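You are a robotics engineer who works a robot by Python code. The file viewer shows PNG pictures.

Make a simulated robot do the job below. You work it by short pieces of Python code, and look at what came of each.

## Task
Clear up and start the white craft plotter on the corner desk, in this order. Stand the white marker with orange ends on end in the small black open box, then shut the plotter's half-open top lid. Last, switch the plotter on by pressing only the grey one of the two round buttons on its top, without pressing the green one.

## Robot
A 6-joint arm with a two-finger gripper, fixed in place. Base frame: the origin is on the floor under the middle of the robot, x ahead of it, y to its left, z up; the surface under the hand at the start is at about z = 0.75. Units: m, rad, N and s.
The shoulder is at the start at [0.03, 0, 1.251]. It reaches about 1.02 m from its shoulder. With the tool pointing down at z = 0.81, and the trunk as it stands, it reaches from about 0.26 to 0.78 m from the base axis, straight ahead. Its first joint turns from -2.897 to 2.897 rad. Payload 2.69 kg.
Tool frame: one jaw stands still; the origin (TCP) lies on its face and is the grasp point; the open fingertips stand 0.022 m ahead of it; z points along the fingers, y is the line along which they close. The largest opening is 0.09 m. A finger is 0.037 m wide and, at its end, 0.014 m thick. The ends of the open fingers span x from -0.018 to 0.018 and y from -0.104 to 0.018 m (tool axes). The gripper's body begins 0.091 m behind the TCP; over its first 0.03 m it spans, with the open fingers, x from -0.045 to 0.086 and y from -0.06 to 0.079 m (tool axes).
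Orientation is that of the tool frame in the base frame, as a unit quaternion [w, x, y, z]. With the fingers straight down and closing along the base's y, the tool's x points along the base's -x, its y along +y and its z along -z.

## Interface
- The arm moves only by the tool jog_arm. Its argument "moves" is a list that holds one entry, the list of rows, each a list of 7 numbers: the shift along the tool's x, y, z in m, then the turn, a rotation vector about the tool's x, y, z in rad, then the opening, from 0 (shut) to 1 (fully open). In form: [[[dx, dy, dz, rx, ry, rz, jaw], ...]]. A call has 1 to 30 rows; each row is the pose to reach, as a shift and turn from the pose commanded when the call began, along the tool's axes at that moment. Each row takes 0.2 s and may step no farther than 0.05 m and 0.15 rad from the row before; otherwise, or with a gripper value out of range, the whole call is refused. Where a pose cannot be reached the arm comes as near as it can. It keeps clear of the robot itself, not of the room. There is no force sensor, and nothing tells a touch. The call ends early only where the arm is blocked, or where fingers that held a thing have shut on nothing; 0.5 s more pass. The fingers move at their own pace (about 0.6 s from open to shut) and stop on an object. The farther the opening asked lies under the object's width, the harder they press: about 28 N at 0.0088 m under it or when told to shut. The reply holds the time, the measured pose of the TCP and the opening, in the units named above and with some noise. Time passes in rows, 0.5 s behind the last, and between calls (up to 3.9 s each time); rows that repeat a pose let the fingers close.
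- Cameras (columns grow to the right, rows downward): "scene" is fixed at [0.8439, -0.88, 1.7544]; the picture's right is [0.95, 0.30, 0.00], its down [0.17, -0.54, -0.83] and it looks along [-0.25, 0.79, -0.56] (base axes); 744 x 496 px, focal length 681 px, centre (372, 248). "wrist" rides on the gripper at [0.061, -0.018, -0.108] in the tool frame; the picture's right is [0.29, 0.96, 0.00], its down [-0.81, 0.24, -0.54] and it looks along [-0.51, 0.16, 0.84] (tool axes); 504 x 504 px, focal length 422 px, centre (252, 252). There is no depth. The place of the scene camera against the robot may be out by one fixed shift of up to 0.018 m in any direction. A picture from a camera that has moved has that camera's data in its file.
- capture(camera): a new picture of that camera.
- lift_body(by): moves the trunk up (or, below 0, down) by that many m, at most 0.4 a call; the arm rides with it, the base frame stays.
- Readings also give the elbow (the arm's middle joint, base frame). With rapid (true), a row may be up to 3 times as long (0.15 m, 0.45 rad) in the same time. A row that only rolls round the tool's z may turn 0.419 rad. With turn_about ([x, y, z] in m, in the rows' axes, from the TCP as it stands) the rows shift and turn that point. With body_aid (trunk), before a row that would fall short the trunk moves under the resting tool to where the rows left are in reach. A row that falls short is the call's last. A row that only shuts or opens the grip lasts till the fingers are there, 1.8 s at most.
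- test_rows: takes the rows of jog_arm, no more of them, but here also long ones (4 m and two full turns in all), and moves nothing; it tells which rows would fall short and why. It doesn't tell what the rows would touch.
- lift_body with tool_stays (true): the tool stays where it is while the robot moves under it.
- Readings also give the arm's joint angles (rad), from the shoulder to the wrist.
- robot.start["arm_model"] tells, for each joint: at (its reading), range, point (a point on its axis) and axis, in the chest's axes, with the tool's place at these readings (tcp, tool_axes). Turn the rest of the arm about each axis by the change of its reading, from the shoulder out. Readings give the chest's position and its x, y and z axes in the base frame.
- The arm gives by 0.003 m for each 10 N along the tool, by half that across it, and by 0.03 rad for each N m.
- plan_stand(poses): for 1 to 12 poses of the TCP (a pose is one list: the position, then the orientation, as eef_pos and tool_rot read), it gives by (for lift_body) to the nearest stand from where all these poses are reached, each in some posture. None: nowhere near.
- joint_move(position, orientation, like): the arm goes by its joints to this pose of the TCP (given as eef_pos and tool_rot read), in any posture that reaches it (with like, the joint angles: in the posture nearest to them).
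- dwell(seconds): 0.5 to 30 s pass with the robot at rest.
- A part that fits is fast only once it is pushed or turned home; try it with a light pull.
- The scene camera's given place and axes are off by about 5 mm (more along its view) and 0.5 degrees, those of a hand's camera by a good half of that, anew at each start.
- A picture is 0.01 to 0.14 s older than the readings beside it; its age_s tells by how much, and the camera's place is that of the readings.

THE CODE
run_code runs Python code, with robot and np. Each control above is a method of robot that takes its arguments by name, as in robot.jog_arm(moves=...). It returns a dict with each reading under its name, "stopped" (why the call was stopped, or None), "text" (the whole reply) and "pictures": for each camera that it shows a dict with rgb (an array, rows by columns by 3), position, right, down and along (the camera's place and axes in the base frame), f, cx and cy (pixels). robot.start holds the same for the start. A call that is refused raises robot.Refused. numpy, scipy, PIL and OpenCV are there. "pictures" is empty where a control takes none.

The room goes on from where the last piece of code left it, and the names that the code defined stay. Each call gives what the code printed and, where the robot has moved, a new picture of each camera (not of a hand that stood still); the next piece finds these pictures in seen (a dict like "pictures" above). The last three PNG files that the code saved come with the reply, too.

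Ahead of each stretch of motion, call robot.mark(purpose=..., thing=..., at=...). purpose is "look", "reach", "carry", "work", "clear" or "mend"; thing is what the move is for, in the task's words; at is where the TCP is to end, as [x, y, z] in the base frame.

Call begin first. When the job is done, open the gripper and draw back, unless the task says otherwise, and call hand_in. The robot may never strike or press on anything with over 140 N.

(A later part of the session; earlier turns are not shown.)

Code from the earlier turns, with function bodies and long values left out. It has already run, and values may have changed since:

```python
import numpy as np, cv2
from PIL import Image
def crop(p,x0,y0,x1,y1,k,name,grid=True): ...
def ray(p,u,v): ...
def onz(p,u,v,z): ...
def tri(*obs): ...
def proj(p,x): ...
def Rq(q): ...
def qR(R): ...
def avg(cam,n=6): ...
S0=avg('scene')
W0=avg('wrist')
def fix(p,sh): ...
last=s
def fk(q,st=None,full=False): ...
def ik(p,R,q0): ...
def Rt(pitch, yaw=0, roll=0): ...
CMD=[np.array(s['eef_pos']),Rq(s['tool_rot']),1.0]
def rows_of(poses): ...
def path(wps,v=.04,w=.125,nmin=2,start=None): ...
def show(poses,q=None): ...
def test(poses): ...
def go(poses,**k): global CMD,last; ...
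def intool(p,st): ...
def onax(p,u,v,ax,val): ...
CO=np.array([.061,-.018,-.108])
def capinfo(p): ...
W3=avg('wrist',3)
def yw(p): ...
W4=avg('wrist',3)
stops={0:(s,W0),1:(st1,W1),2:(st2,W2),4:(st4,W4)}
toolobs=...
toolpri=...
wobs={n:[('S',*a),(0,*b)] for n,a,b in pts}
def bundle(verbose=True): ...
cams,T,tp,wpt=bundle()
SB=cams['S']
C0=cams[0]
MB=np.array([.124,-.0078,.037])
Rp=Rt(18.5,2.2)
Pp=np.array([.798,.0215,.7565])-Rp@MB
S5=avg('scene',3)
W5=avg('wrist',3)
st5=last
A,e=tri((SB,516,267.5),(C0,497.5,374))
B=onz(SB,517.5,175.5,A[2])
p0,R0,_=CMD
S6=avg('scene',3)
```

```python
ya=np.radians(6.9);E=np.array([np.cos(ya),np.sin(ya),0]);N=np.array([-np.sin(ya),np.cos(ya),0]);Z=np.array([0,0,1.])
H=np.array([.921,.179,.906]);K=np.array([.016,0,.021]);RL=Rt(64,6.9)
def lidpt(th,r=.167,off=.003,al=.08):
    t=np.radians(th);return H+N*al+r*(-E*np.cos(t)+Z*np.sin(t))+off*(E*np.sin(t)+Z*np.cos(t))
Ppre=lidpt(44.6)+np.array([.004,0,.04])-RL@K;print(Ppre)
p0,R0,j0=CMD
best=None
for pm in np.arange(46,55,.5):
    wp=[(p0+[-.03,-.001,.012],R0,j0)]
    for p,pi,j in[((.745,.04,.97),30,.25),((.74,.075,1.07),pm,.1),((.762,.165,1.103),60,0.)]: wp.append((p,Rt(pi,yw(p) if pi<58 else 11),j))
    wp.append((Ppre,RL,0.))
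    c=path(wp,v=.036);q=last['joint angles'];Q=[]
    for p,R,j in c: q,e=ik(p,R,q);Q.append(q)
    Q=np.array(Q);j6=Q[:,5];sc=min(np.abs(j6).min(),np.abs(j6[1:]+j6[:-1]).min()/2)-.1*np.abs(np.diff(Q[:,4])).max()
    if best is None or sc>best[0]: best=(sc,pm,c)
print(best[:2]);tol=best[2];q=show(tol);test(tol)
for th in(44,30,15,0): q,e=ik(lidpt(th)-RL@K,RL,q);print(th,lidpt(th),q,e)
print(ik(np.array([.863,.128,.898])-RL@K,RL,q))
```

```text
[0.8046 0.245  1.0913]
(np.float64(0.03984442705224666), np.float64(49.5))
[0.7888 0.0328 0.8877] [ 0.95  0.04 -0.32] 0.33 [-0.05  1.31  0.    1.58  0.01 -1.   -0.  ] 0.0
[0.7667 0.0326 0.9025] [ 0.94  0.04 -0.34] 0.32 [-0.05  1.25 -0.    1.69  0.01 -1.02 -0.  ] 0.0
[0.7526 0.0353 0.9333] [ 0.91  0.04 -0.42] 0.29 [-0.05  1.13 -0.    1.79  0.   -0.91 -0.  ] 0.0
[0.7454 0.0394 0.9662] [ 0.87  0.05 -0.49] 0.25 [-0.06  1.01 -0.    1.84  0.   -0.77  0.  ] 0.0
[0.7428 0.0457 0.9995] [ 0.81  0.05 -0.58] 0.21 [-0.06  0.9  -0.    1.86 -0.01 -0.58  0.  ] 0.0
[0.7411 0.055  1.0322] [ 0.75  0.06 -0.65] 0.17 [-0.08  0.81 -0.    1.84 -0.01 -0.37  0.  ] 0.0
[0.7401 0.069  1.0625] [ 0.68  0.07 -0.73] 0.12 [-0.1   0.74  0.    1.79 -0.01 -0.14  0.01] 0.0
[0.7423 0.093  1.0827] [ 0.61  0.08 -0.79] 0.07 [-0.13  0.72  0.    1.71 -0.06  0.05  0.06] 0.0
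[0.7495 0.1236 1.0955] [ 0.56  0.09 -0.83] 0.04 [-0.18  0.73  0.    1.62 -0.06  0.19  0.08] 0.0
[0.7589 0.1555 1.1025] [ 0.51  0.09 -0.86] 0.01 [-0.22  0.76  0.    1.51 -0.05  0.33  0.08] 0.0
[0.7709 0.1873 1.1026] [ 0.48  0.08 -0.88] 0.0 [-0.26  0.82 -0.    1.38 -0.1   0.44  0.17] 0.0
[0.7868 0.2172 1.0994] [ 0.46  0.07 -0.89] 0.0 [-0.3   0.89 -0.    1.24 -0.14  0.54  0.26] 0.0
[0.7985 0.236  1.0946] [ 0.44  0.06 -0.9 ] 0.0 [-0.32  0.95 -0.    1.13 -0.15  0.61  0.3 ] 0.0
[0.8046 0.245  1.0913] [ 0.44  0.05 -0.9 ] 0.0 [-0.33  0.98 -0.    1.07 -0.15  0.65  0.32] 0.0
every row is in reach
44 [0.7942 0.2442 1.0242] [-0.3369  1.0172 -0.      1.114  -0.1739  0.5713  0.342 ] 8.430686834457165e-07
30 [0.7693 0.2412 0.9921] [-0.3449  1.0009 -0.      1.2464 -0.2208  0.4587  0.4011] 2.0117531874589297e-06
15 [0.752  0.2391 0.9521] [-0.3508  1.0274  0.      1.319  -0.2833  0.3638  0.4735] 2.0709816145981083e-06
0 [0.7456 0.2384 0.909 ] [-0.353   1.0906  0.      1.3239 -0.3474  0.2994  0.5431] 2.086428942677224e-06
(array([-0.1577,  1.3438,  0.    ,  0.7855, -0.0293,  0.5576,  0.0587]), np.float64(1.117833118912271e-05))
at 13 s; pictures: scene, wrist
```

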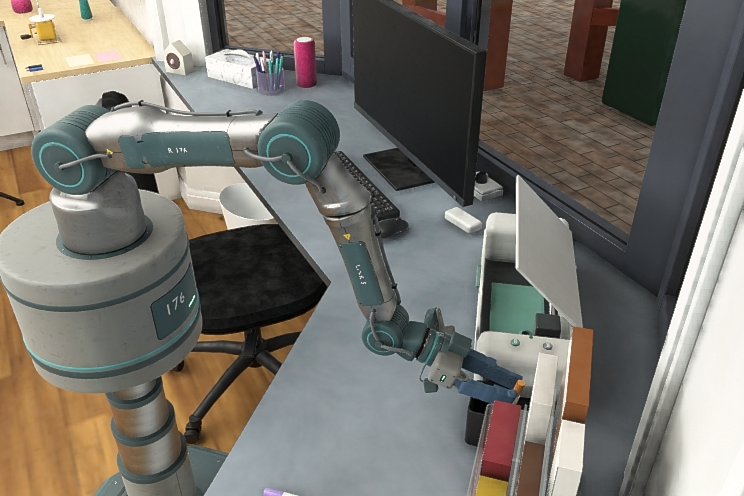

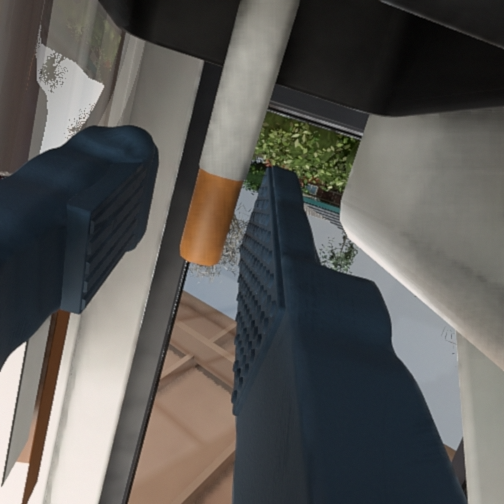

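```python
robot.mark(purpose='reach',thing="plotter's half-open top lid",at=[float(v) for v in Ppre])
r=go(tol)
S7=avg('scene',3);W7=avg('wrist',3);st7=last
print(W7['position']-Rq(last['tool_rot'])@CO)
crop(S7,420,130,620,450,3,'a.png');crop(W7,0,0,504,504,2,'b.png')
print(proj(W7,A),proj(W7,H),proj(W7,wpt['grey']),proj(W7,wpt['green']))
```

```text
clock: 17.4
eef_pos: [0.8065, 0.2417, 1.0909]
tool_rot: [0.225, -0.06, 0.973, 0.012]
finger_gap: 0.0001
joint angles: [-0.332, 0.963, 0.0, 1.093, -0.161, 0.642, 0.316]
elbow: [0.3677, 0.1151, 1.449]
joints allow a turn about the tool's z of: [2.618, -3.316]
trunk travel left (down, up): [-0.319, 0.221]
chest position: [0.0049, 0.0018, 1.2501]
chest axes: [[1.0, 0.0, -0.0041], [0.0, 1.0, -0.0012], [0.0041, 0.0012, 1.0]]
stopped None err [ 0.0019 -0.0033 -0.0004] [-0.0036 -0.0009  0.0019]
[0.8064 0.2437 1.0917]
[ 24.4939 -49.193 ] [141.7196  73.5861] [ 72.9546 -47.995 ] [  57.3388 -189.0929]
at 17 s; pictures: scene, wrist, a.png, b.png
```

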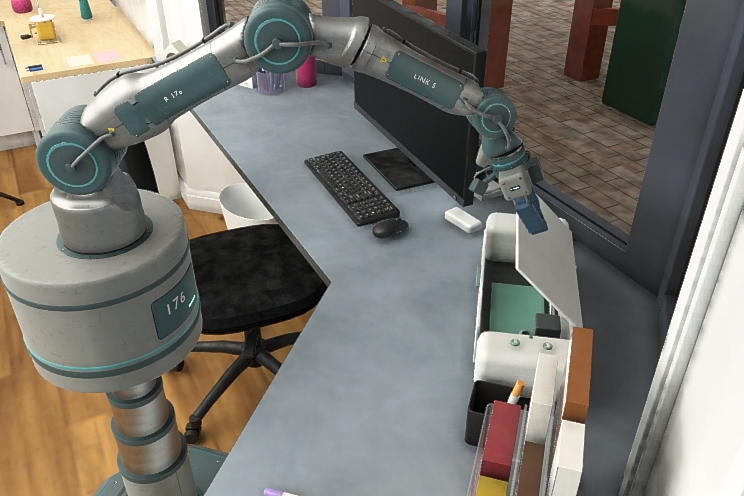

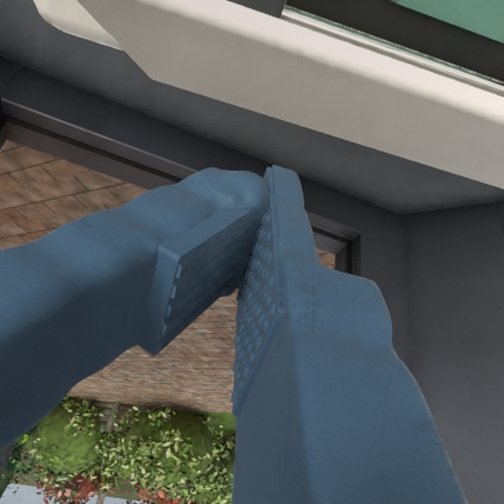

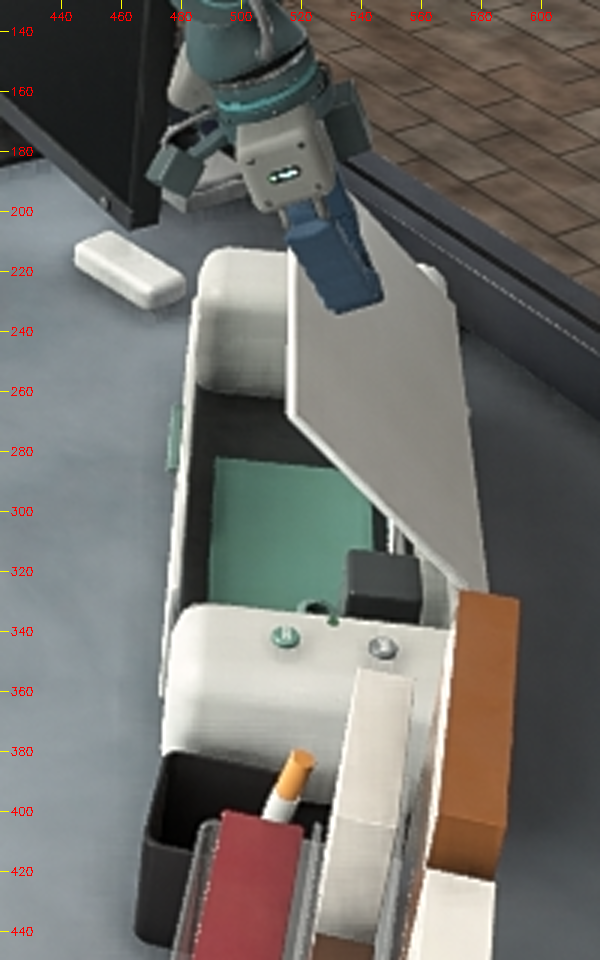

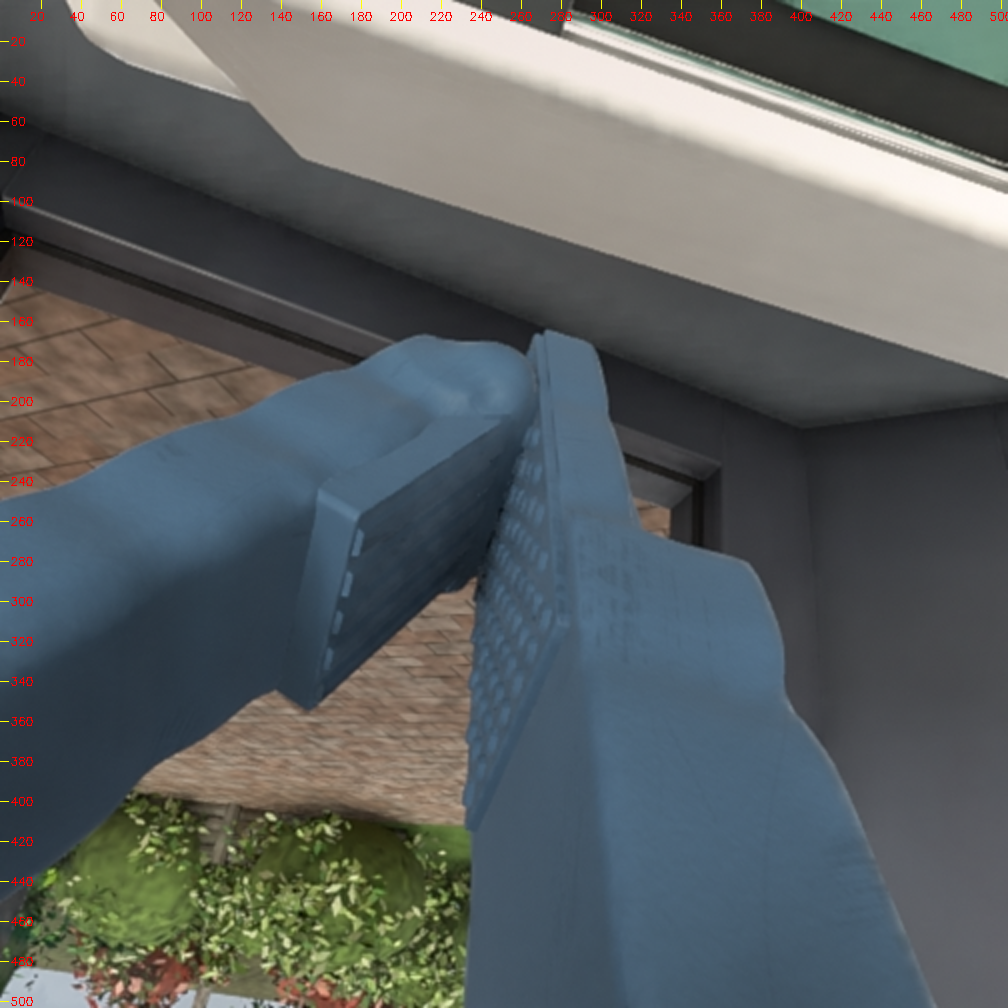

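```python
stops[5]=(st5,W5);stops[7]=(st7,W7)
toolobs['sA'].update({5:(430.8,381),7:(503.5,183)});toolobs['sB'].update({5:(437,370),7:(521.3,177.6)})
toolobs['sC'].update({5:(446.3,387.8),7:(508.6,197.6)});toolobs['sD'].update({5:(452.8,376.7),7:(526,192.3)});toolobs['mt'][5]=(518.5,380)
for k in('sA','sB'):toolpri[k]=((toolpri[k][0][0],-.06,-.128),toolpri[k][1])
for k in('sC','sD'):toolpri[k]=((toolpri[k][0][0],-.06,-.099),(.002,.002,.004))
wobs['hinge']=[(0,410.5,367.5),(7,151,78)];wobs['A']=[('S',515.5,267),(0,497,374)]
cams,T,tp,wpt=bundle();SB=cams['S'];C7=cams[7]
h=wpt['hinge'];print(onz(C7,503,188,h[2]),onz(SB,571.5,230.5,h[2]),onz(SB,582,326,h[2]))
print('free edge',onz(C7,230,0,wpt['A'][2]-.002),onz(C7,503,96,wpt['A'][2]-.002))
```

```text
[-0.0066 -0.0016  0.0117  0.0033  0.0063 -0.004  -0.0021 -0.0008  0.0043  0.0027 -0.001   0.0012] rms 0.3079983589912559 1.4386917045349243
sA [ 0.0151 -0.0599 -0.1293]
sB [-0.0153 -0.0602 -0.1294]
sC [ 0.0155 -0.0602 -0.1   ]
sD [-0.0151 -0.0602 -0.1004]
tip [-0.0167  0.0003  0.02  ]
mt [-0.0202 -0.0073  0.0139]
mbo [ 0.125  -0.0082  0.0366]
green [0.8042 0.1192 0.9025]
grey [0.8632 0.1273 0.9018]
led [0.8306 0.145  0.9003]
mend [ 0.566  -0.0725  0.7606]
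mb [ 0.5369 -0.073   0.764 ]
box front-right top [ 0.7459 -0.018   0.8429]
box front-left top [0.747  0.0564 0.8452]
box fr bottom [ 0.7479 -0.0158  0.7518]
box back-left top [0.8251 0.0631 0.8387]
white pack top fr [ 0.8508 -0.1502  1.0296]
white pack top br [ 0.8776 -0.1465  1.0264]
orange top fr [ 0.8917 -0.1964  1.0905]
orange top br [ 0.9197 -0.196   1.0908]
vellum fr [ 0.8926 -0.2858  1.0651]
vellum br [ 0.9199 -0.2858  1.0652]
carr fl [0.832  0.2416 0.882 ]
carr bl [0.8781 0.2503 0.8805]
hinge [0.9277 0.1837 0.9025]
A [0.7845 0.1612 1.0433]
{0: array([ 0.5781, -0.176 ,  1.2547]), 1: array([ 0.5461, -0.0526,  0.849 ]), 2: array([ 0.5484, -0.0625,  0.7754]), 4: array([0.7934, 0.0337, 0.9967]), 5: array([0.8034, 0.0278, 0.8868]), 7: array([0.8067, 0.2427, 1.0918])}
[0.892  0.4733 0.9025] [0.8796 0.5515 0.9025] [0.9214 0.2038 0.9025]
free edge [0.7752 0.2147 1.0413] [0.765  0.2999 1.0413]
at 17 s; pictures: none, as the robot has not moved
```

```python
CMD[0]=np.array([.8062,.243,1.0915]);H=np.array([.923,.18,.903])
wp=[(lidpt(th)-RL@K,RL,0.) for th in(45,38,30,22,14,8,2.5)]
robot.mark(purpose='work',thing="plotter's half-open top lid",at=[float(v) for v in lidpt(0)-RL@K])
r=go(path(wp,v=.014))
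S8=avg('scene',3);W8=avg('wrist',3);st8=last
print(W8['position']-Rq(last['tool_rot'])@CO,CMD[0])
crop(S8,440,190,610,380,5,'a.png');crop(W8,0,0,504,504,2,'b.png')
```

```text
clock: 20.7
eef_pos: [0.7528, 0.242, 0.9412]
tool_rot: [0.226, -0.06, 0.972, 0.012]
finger_gap: 0.0001
joint angles: [-0.354, 1.073, 0.0, 1.332, -0.356, 0.307, 0.55]
elbow: [0.3825, 0.1297, 1.408]
joints allow a turn about the tool's z of: [2.443, -3.491]
trunk travel left (down, up): [-0.319, 0.221]
chest position: [0.0047, 0.0019, 1.2501]
chest axes: [[1.0, 0.0, -0.0039], [0.0, 1.0, -0.0013], [0.0039, 0.0013, 1.0]]
stopped None err [-0.0002  0.002   0.002 ] [-0.0034 -0.0033  0.002 ]
[0.754  0.2417 0.942 ] [0.753  0.24   0.9392]
at 21 s; pictures: scene, wrist, a.png, b.png
```

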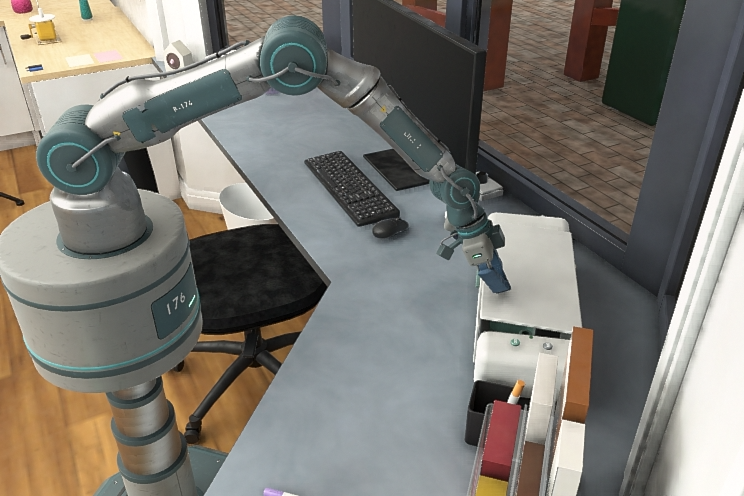

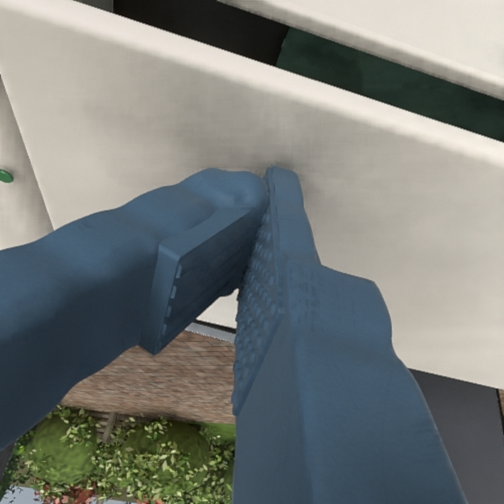

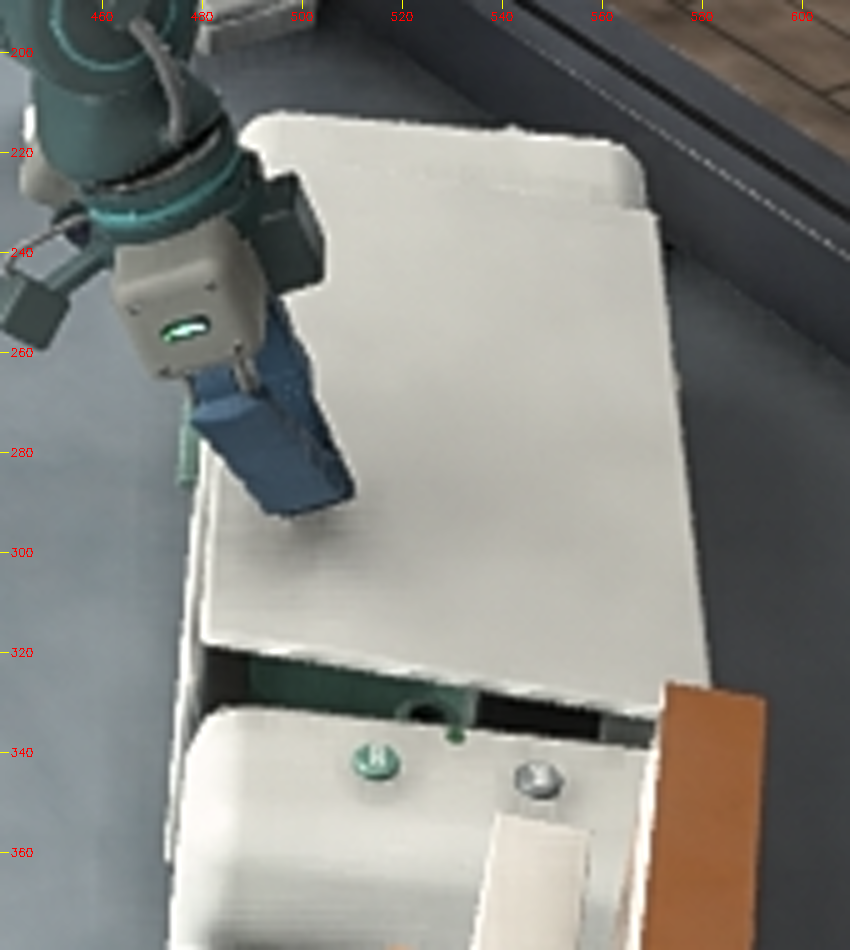

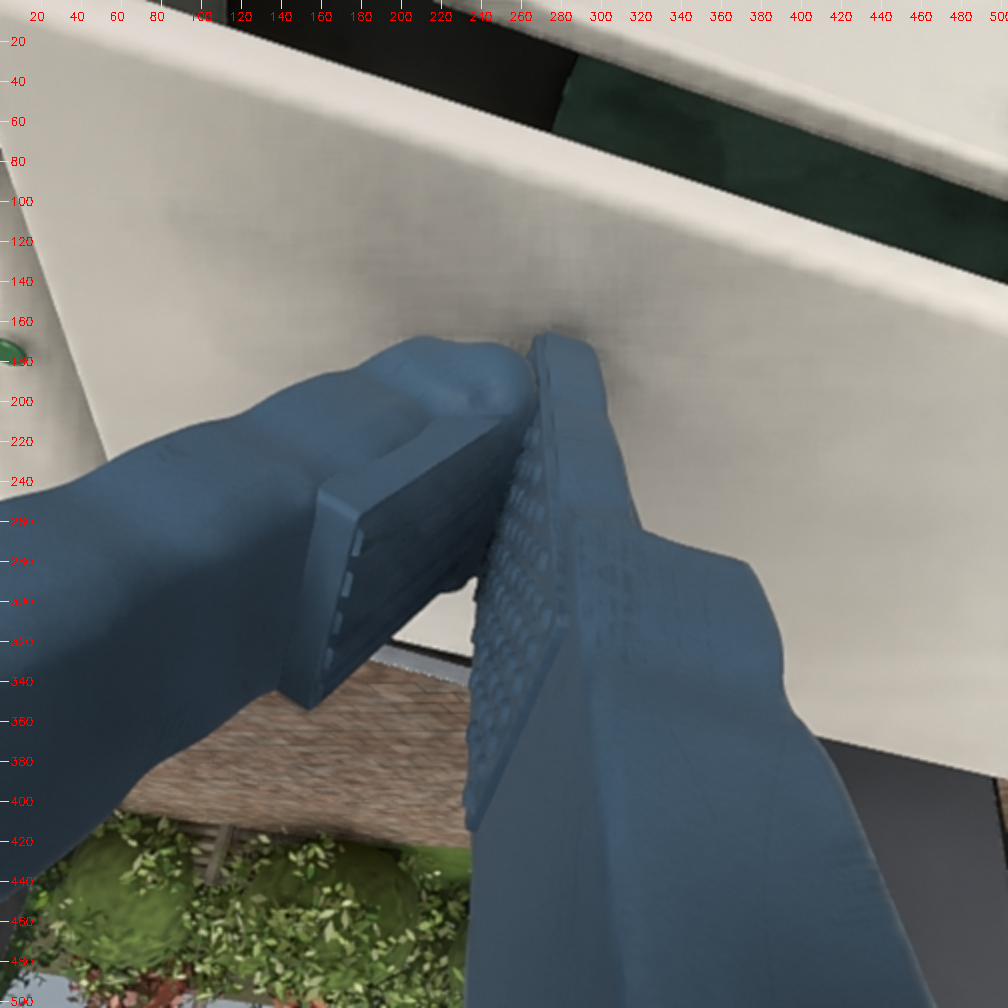

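```python
stops[8]=(st8,W8)
toolobs['sA'][8]=(466.3,251.5);toolobs['sB'][8]=(482.7,247);toolobs['sC'][8]=(472,263.6);toolobs['sD'][8]=(487.2,259)
wobs['led'].append((8,1,175.5))
cams,T,tp,wpt=bundle(False);SB=cams['S'];C8=cams[8];C0=cams[0];A=wpt['A']
print({k:wpt[k] for k in('green','grey','led','hinge','A')},T[8][0]+T[8][1]@K)
def onpl(p,u,v,n,x):
    o,d=ray(p,u+.5,v+.5);return o+d*((x-o)@n)/(d@n)
for uv in[(480,317.5),(520,324.5),(570,332)]: print('lid side',onpl(SB,*uv,N,A))
def ez(p): return np.array([(p-H)@E,p[2]])
def line2(*obs):
    M=[];b=[]
    for p,u,v in obs:
        o,d=ray(p,u+.5,v+.5);n=np.array([-d[2],d@E]);n/=np.linalg.norm(n);M.append(n);b.append(n@ez(o))
    return np.linalg.lstsq(np.array(M),np.array(b),rcond=None)[0]
print('door top',line2((C8,400,63),(C0,490,261),(SB,477,325)))
print('lid front lower edge',line2((C8,276,66),(SB,480,310)),'A',ez(A),'h',ez(wpt['hinge']))
print('cap top edge',[onpl(SB,*uv,N,A-N*.002) for uv in[(490,331),(520,333.5),(565,339)]])
```

```text
{'green': array([0.8042, 0.1205, 0.9017]), 'grey': array([0.8632, 0.1284, 0.9012]), 'led': array([0.8309, 0.1472, 0.8984]), 'hinge': array([0.9269, 0.1841, 0.9031]), 'A': array([0.7845, 0.1627, 1.0427])} [0.7488 0.2405 0.9155]
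lid side [0.7308 0.1562 0.9146]
lid side [0.8074 0.1655 0.9083]
lid side [0.9014 0.1768 0.9036]
door top [-0.1979  0.8977]
lid front lower edge [-0.1947  0.911 ] A [-0.1396  1.0427] h [0.0043 0.9031]
cap top edge [array([0.7529, 0.1568, 0.8852]), array([0.81  , 0.1638, 0.8875]), array([0.8948, 0.174 , 0.8865])]
at 21 s; pictures: none, as the robot has not moved
```

```python
p0=CMD[0].copy()
r=go([(p0-Z*d,RL,0.) for d in(.005,.009,.012,.0135)])
S9=avg('scene',3);W9=avg('wrist',3);st9=last
print(W9['position']-Rq(last['tool_rot'])@CO,CMD[0])
crop(S9,440,190,610,380,5,'a.png');crop(W9,0,0,504,504,2,'b.png')
```

```text
clock: 22.0
eef_pos: [0.7521, 0.2416, 0.9279]
tool_rot: [0.224, -0.06, 0.973, 0.011]
finger_gap: 0.0001
joint angles: [-0.356, 1.098, 0.0, 1.323, -0.377, 0.293, 0.572]
elbow: [0.385, 0.1346, 1.4]
joints allow a turn about the tool's z of: [2.443, -3.491]
trunk travel left (down, up): [-0.319, 0.221]
chest position: [0.0046, 0.0017, 1.2501]
chest axes: [[1.0, -0.0001, -0.0038], [0.0001, 1.0, -0.0012], [0.0038, 0.0012, 1.0]]
stopped None err [-0.0009  0.0016  0.0022] [-0.0056  0.0009  0.0015]
[0.7536 0.2416 0.9261] [0.753  0.24   0.9257]
at 22 s; pictures: scene, wrist, a.png, b.png
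```

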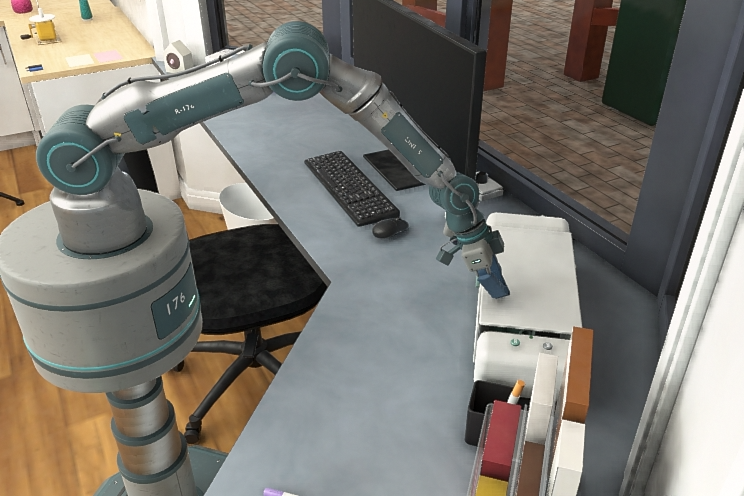

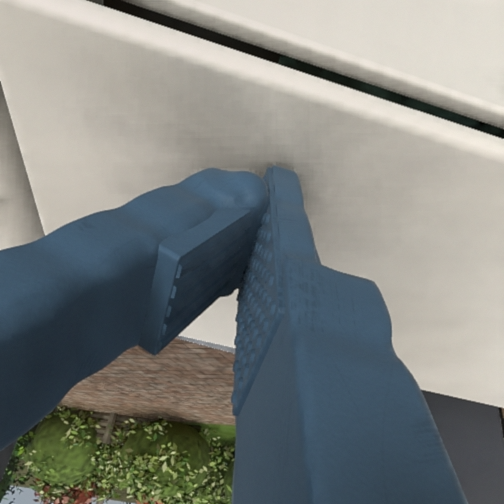

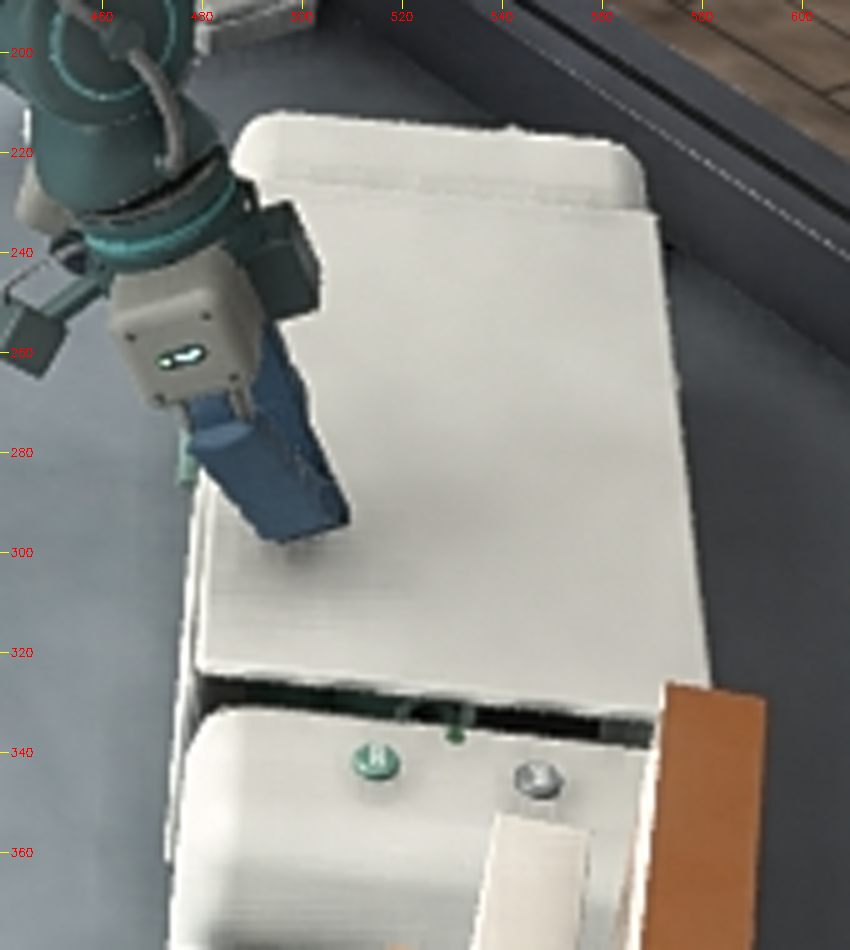

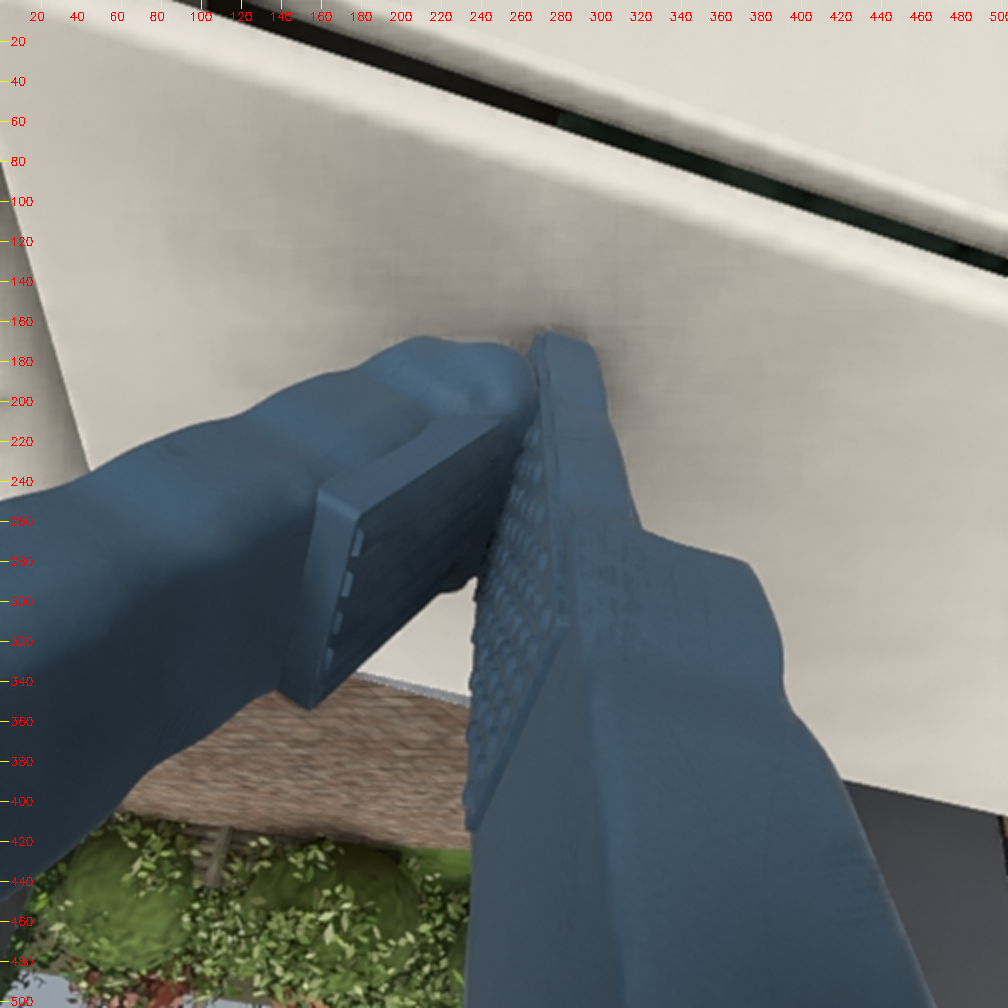

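```python
p0=CMD[0].copy()
r=go([(p0-Z*d,RL,0.) for d in(.0025,.0045)])
S10=avg('scene',3);W10=avg('wrist',3);st10=last
print(W10['position']-Rq(last['tool_rot'])@CO,CMD[0])
def edge(p,cols,y0,y1,up=False):
    out=[]
    for c in cols:
        g=p['rgb'].astype(float).mean(-1)[y0:y1,c];m=(g.max()+g.min())/2
        if up:g=g[::-1]
        i=np.argmax(g<m);y=i-1+(g[i-1]-m)/(g[i-1]-g[i]);out.append(y1-1-y if up else y0+y)
    return np.mean(out)
for p in(S8,S9,S10): print([round(edge(p,range(a,a+12),312,b,u),2) for a,b in((487,336),(544,341)) for u in(False,True)])
for p in(W9,W10): print([round(edge(p,range(300,320),30,95,u),2) for u in(False,True)])
crop(S10,440,190,610,380,5,'a.png')
```

```text
clock: 22.6
eef_pos: [0.7521, 0.2417, 0.9279]
tool_rot: [0.226, -0.06, 0.972, 0.012]
finger_gap: 0.0001
joint angles: [-0.356, 1.1, 0.0, 1.323, -0.377, 0.288, 0.572]
elbow: [0.3847, 0.1318, 1.3995]
joints allow a turn about the tool's z of: [2.443, -3.491]
trunk travel left (down, up): [-0.319, 0.221]
chest position: [0.0034, 0.0019, 1.2497]
chest axes: [[1.0, 0.0001, -0.0031], [-0.0001, 1.0, -0.001], [0.0031, 0.001, 1.0]]
stopped None err [-0.0009  0.0017  0.0067] [-0.0034 -0.0033  0.002 ]
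[0.7532 0.2422 0.9276] [0.753  0.24   0.9212]
[np.float64(320.32), np.float64(331.28), np.float64(329.77), np.float64(337.08)]
[np.float64(325.28), np.float64(331.23), np.float64(331.45), np.float64(337.02)]
[np.float64(325.28), np.float64(331.23), np.float64(331.44), np.float64(337.03)]
[np.float64(59.96), np.float64(74.15)]
[np.float64(60.27), np.float64(74.19)]
at 23 s; pictures: scene, wrist, a.png
```

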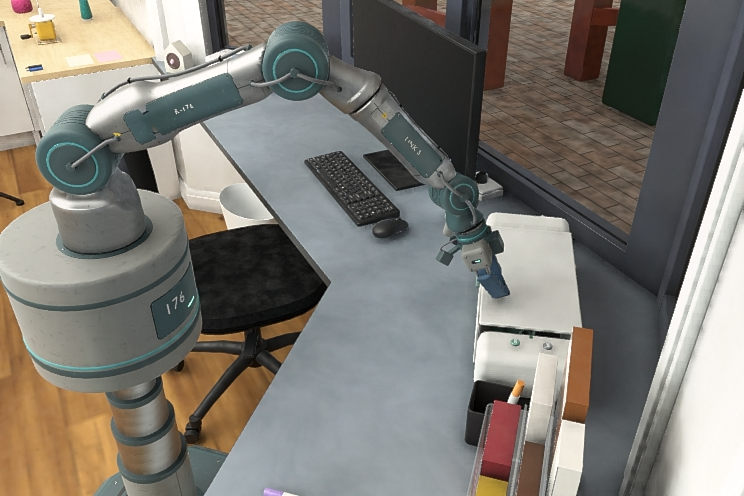

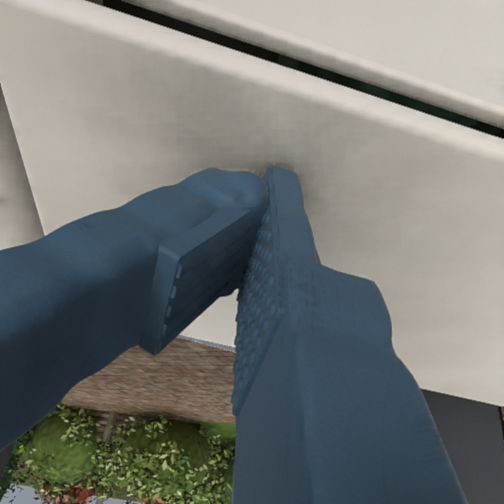

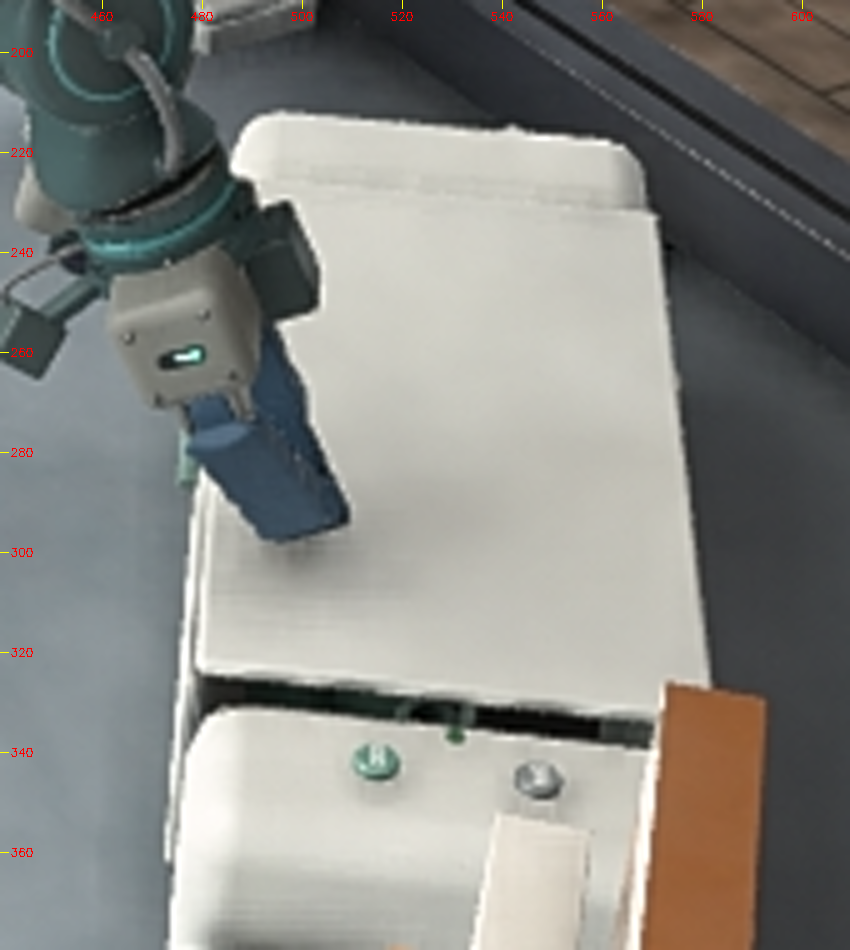

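```python
KB=np.array([.016,.005,.021]);G=wpt['grey'].copy()
Pb=G-RL@KB;print(Pb)
CMD[0]=CMD[0]+np.array([0,.0015,.0015]);p0=CMD[0].copy()
c=path([(p0+[.002,-.002,.025],RL,0.),((p0+Pb)/2+[0,0,.045],RL,0.),(Pb+[0,0,.022],RL,0.)],v=.032)
test(c)
robot.mark(purpose='reach',thing='grey round button',at=[float(v) for v in Pb])
r=go(c)
S11=avg('scene',3);W11=avg('wrist',3);st11=last
print(W11['position']-Rq(last['tool_rot'])@CO,CMD[0])
for p in(S10,S11): print([round(edge(p,range(a,a+12),318,b,u),2) for a,b in((487,336),) for u in(False,True)])
crop(S11,460,260,610,380,6,'a.png');crop(W11,150,0,420,230,4,'b.png')
```

```text
[0.8689 0.124  0.9271]
every row is in reach
clock: 25.1
eef_pos: [0.8704, 0.1223, 0.948]
tool_rot: [0.225, -0.06, 0.972, 0.013]
finger_gap: 0.0001
joint angles: [-0.148, 1.285, 0.0, 0.831, -0.028, 0.567, 0.045]
elbow: [0.4238, 0.0592, 1.3261]
joints allow a turn about the tool's z of: [2.967, -2.967]
trunk travel left (down, up): [-0.319, 0.221]
chest position: [0.0067, 0.0008, 1.2493]
chest axes: [[1.0, -0.0001, -0.0045], [0.0001, 1.0, -0.0006], [0.0045, 0.0006, 1.0]]
stopped None err [ 0.0015 -0.0017 -0.0011] [-0.0016 -0.0013  0.0025]
[0.873  0.1224 0.9485] [0.8689 0.124  0.9491]
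[np.float64(325.28), np.float64(331.23)]
[np.float64(325.21), np.float64(331.26)]
at 25 s; pictures: scene, wrist, a.png, b.png
```

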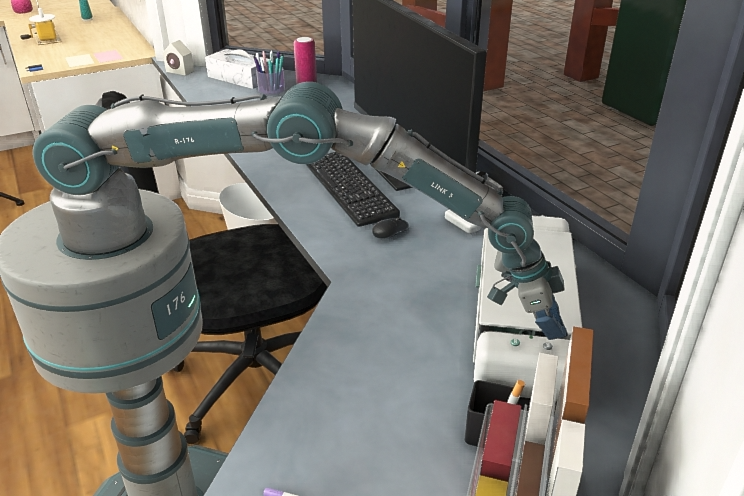

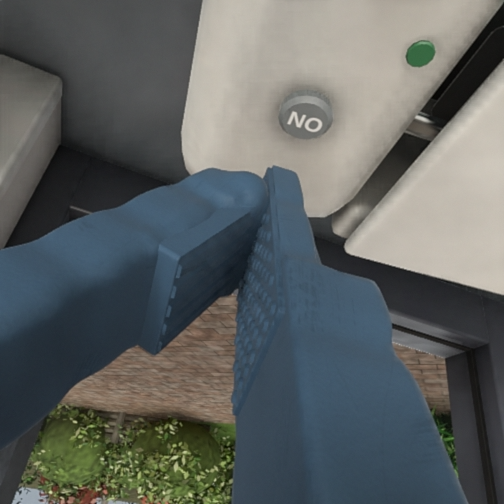

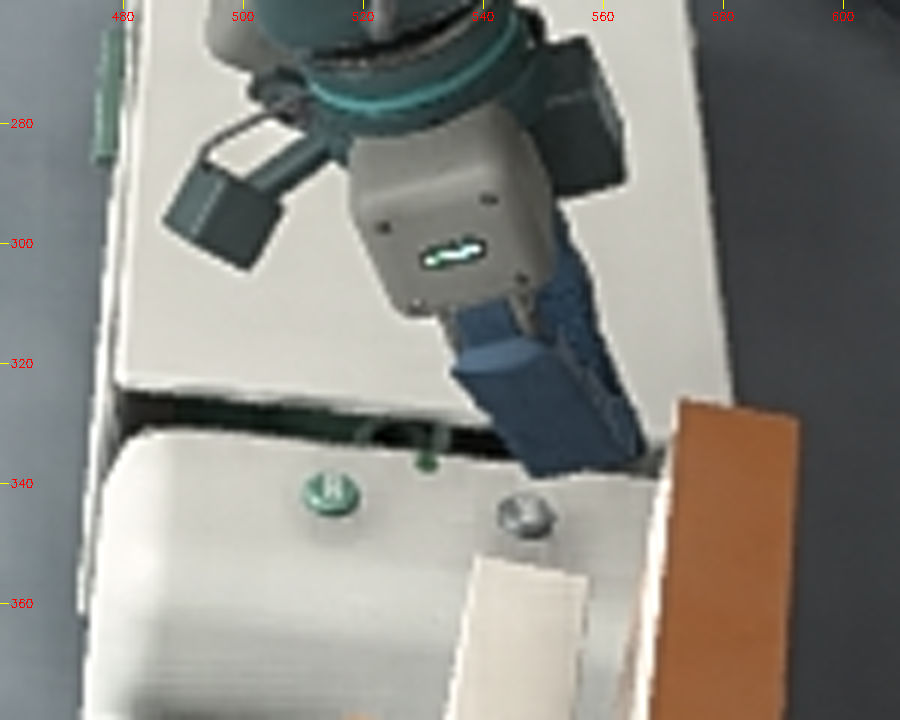

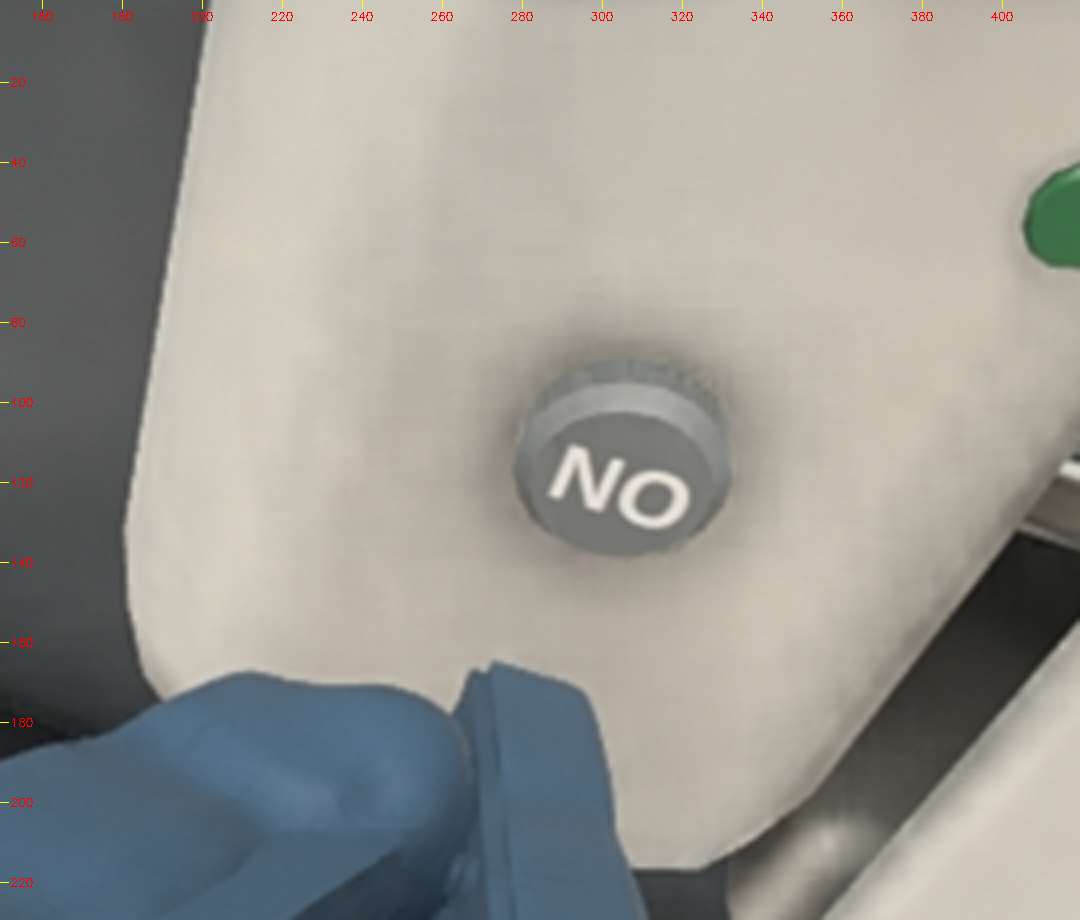

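```python
stops[11]=(st11,W11)
toolobs['sA'][11]=(523.4,297.3);toolobs['sB'][11]=(541,292.6);toolobs['sC'][11]=(528.8,310.2);toolobs['sD'][11]=(546.4,305.8)
wobs['led'].append((11,420,53.5));wobs['grey'].append((11,304.5,120.5));wobs['grey'][0]=('S',547.1,344.9)
cams,T,tp,wpt=bundle(False);SB=cams['S'];C=cams[11];P,R=T[11]
print({k:wpt[k] for k in('green','grey','led')},P,CMD[0])
for zt_ in(.018,.020,.022):
    tip=onpl(C,283,168,R[:,2],P+R[:,2]*zt_);print('tip',R.T@(tip-P),tip,[onz(C,305,121,z)-tip for z in(wpt['grey'][2],)])
print([onz(C,305,121,z) for z in(.898,.901,.904)],np.linalg.norm(onz(C,278,114,.9)-onz(C,332.5,118,.9)))
print('led rgb',W11['rgb'][48:58,415:425].mean((0,1)),S11['rgb'][336:338,530:532].mean((0,1)))
```

```text
{'green': array([0.8042, 0.1209, 0.9012]), 'grey': array([0.8635, 0.1288, 0.9014]), 'led': array([0.8305, 0.1478, 0.898 ])} [0.8718 0.1219 0.9487] [0.8689 0.124  0.9491]
tip [0.0165 0.003  0.018 ] [0.8646 0.1239 0.9252] [array([-0.0005,  0.0053, -0.0238])]
tip [0.0158 0.0033 0.02  ] [0.866  0.1244 0.9238] [array([-0.002 ,  0.0047, -0.0223])]
tip [0.0151 0.0037 0.022 ] [0.8675 0.125  0.9223] [array([-0.0034,  0.0042, -0.0208])]
[array([0.8667, 0.1303, 0.898 ]), array([0.8644, 0.1293, 0.901 ]), array([0.8621, 0.1283, 0.904 ])] 0.0181711789555734
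led rgb [ 60.62 110.6   71.01] [62.5 84.  63.5]
at 25 s; pictures: none, as the robot has not moved
```

```python
p0=CMD[0].copy();pt=p0+[-.002,.0045,-.0225]
robot.mark(purpose='work',thing='grey round button',at=[float(v) for v in pt-Z*.005])
r=go([(p0+[-.0012,.003,-.007],RL,0.),(pt+Z*.007,RL,0.),(pt+Z*.001,RL,0.),(pt-Z*.003,RL,0.),(pt-Z*.0055,RL,0.)])
S12=avg('scene',3);W12=avg('wrist',3);st12=last
print(W12['position']-Rq(last['tool_rot'])@CO,CMD[0])
crop(S12,460,260,610,380,6,'a.png');crop(W12,200,60,504,260,3,'b.png')
```

```text
clock: 26.3
eef_pos: [0.8681, 0.1277, 0.9251]
tool_rot: [0.228, -0.059, 0.972, 0.012]
finger_gap: 0.0001
joint angles: [-0.157, 1.319, 0.0, 0.831, -0.037, 0.527, 0.063]
elbow: [0.4279, 0.0628, 1.3102]
joints allow a turn about the tool's z of: [2.967, -2.967]
trunk travel left (down, up): [-0.319, 0.221]
chest position: [0.0038, 0.0011, 1.2499]
chest axes: [[1.0, 0.0, -0.0036], [0.0, 1.0, -0.0005], [0.0036, 0.0005, 1.0]]
stopped None err [ 0.0012 -0.0008  0.004 ] [-0.0027 -0.0072 -0.    ]
[0.8677 0.1288 0.9244] [0.8669 0.1285 0.9211]
at 26 s; pictures: scene, wrist, a.png, b.png
```

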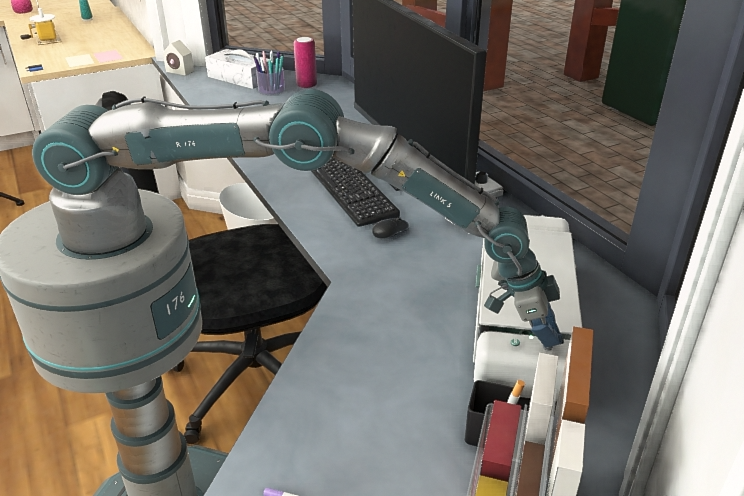

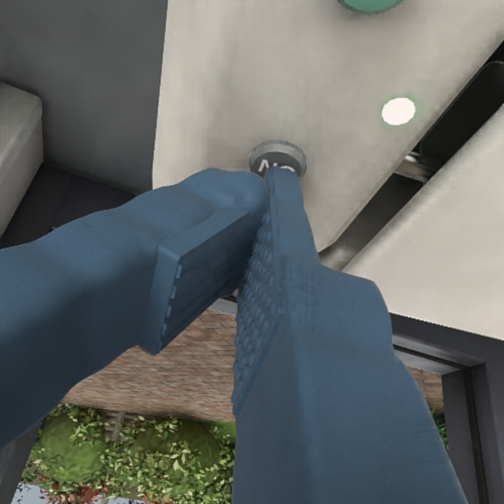

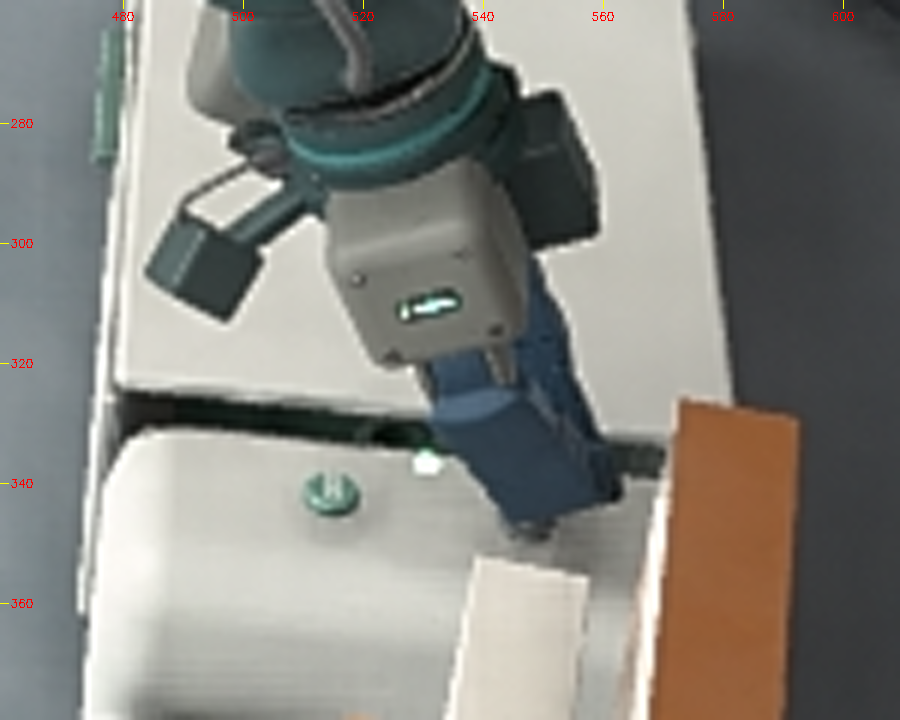

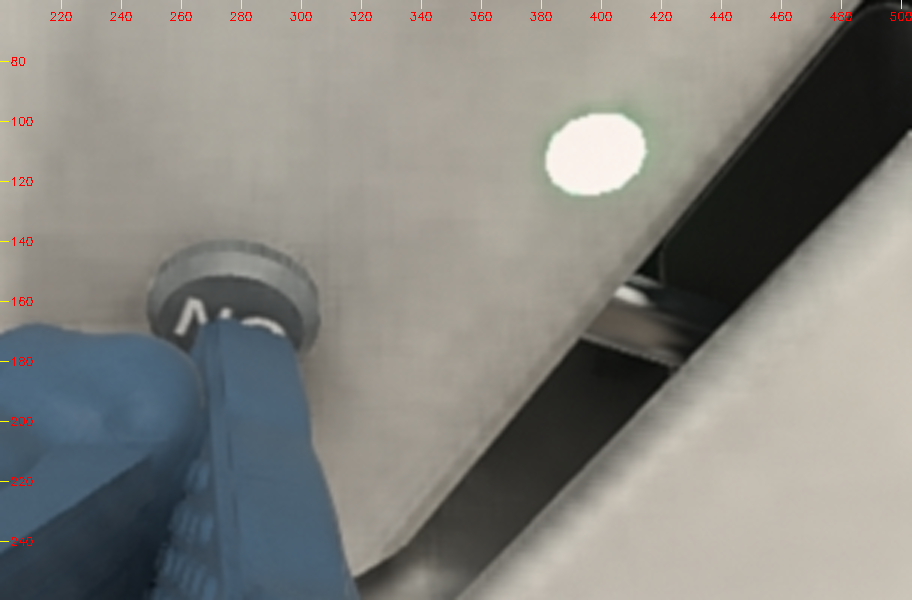

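```python
p0=CMD[0].copy()
c=path([(p0+[-.002,0,.03],RL,0.),(p0+[-.03,-.003,.085],Rt(66,6.9),.3),((.76,.115,1.09),Rt(72,6.9),1.)],v=.035)
show(c)
robot.mark(purpose='clear',thing='grey round button',at=[.76,.115,1.09])
r=go(c)
S13=avg('scene',3);W13=avg('wrist',3)
for p in(S10,S13): print([round(edge(p,range(a,a+12),318,b,u),2) for a,b in((487,336),) for u in(False,True)])
crop(S13,450,290,610,460,6,'a.png')
d=np.abs(S13['rgb'].astype(int)-S0['rgb']).max(-1);Image.fromarray(np.clip(d*3,0,255).astype(np.uint8)).save('b.png')
```

```text
[0.8665 0.1285 0.9344] [ 0.44  0.05 -0.9 ] 0.0 [-0.15  1.32  0.    0.81 -0.03  0.56  0.05] 0.0
[0.8628 0.1284 0.9609] [ 0.43  0.05 -0.9 ] 0.05 [-0.15  1.26 -0.    0.85 -0.02  0.58  0.05] 0.0
[0.8475 0.1267 0.9904] [ 0.41  0.05 -0.91] 0.21 [-0.16  1.17 -0.    0.96 -0.02  0.58  0.05] 0.0
[0.8288 0.1245 1.0181] [ 0.39  0.05 -0.92] 0.39 [-0.16  1.09 -0.    1.05 -0.02  0.6   0.05] 0.0
[0.8082 0.1219 1.0443] [ 0.36  0.04 -0.93] 0.6 [-0.16  1.   -0.    1.13 -0.02  0.63  0.05] 0.0
[0.7852 0.1187 1.0683] [ 0.33  0.04 -0.94] 0.8 [-0.16  0.93 -0.    1.22 -0.02  0.65  0.05] 0.0
[0.7686 0.1163 1.0831] [ 0.32  0.04 -0.95] 0.93 [-0.16  0.87 -0.    1.28 -0.02  0.67  0.05] 0.0
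[0.76  0.115 1.09 ] [ 0.31  0.04 -0.95] 1.0 [-0.16  0.85 -0.    1.3  -0.02  0.68  0.05] 0.0
clock: 28.3
eef_pos: [0.758, 0.1132, 1.0889]
tool_rot: [0.157, -0.06, 0.986, 0.009]
finger_gap: 0.09
joint angles: [-0.157, 0.827, 0.0, 1.337, -0.017, 0.658, 0.047]
elbow: [0.3506, 0.0511, 1.4915]
joints allow a turn about the tool's z of: [2.967, -2.967]
trunk travel left (down, up): [-0.319, 0.221]
chest position: [0.004, 0.0011, 1.2498]
chest axes: [[1.0, 0.0, -0.0037], [0.0, 1.0, -0.0005], [0.0037, 0.0005, 1.0]]
stopped None err [-0.002  -0.0018 -0.0011] [-0.0009 -0.0017  0.001 ]
[np.float64(325.28), np.float64(331.23)]
[np.float64(325.23), np.float64(331.17)]
at 28 s; pictures: scene, wrist, a.png, b.png
```

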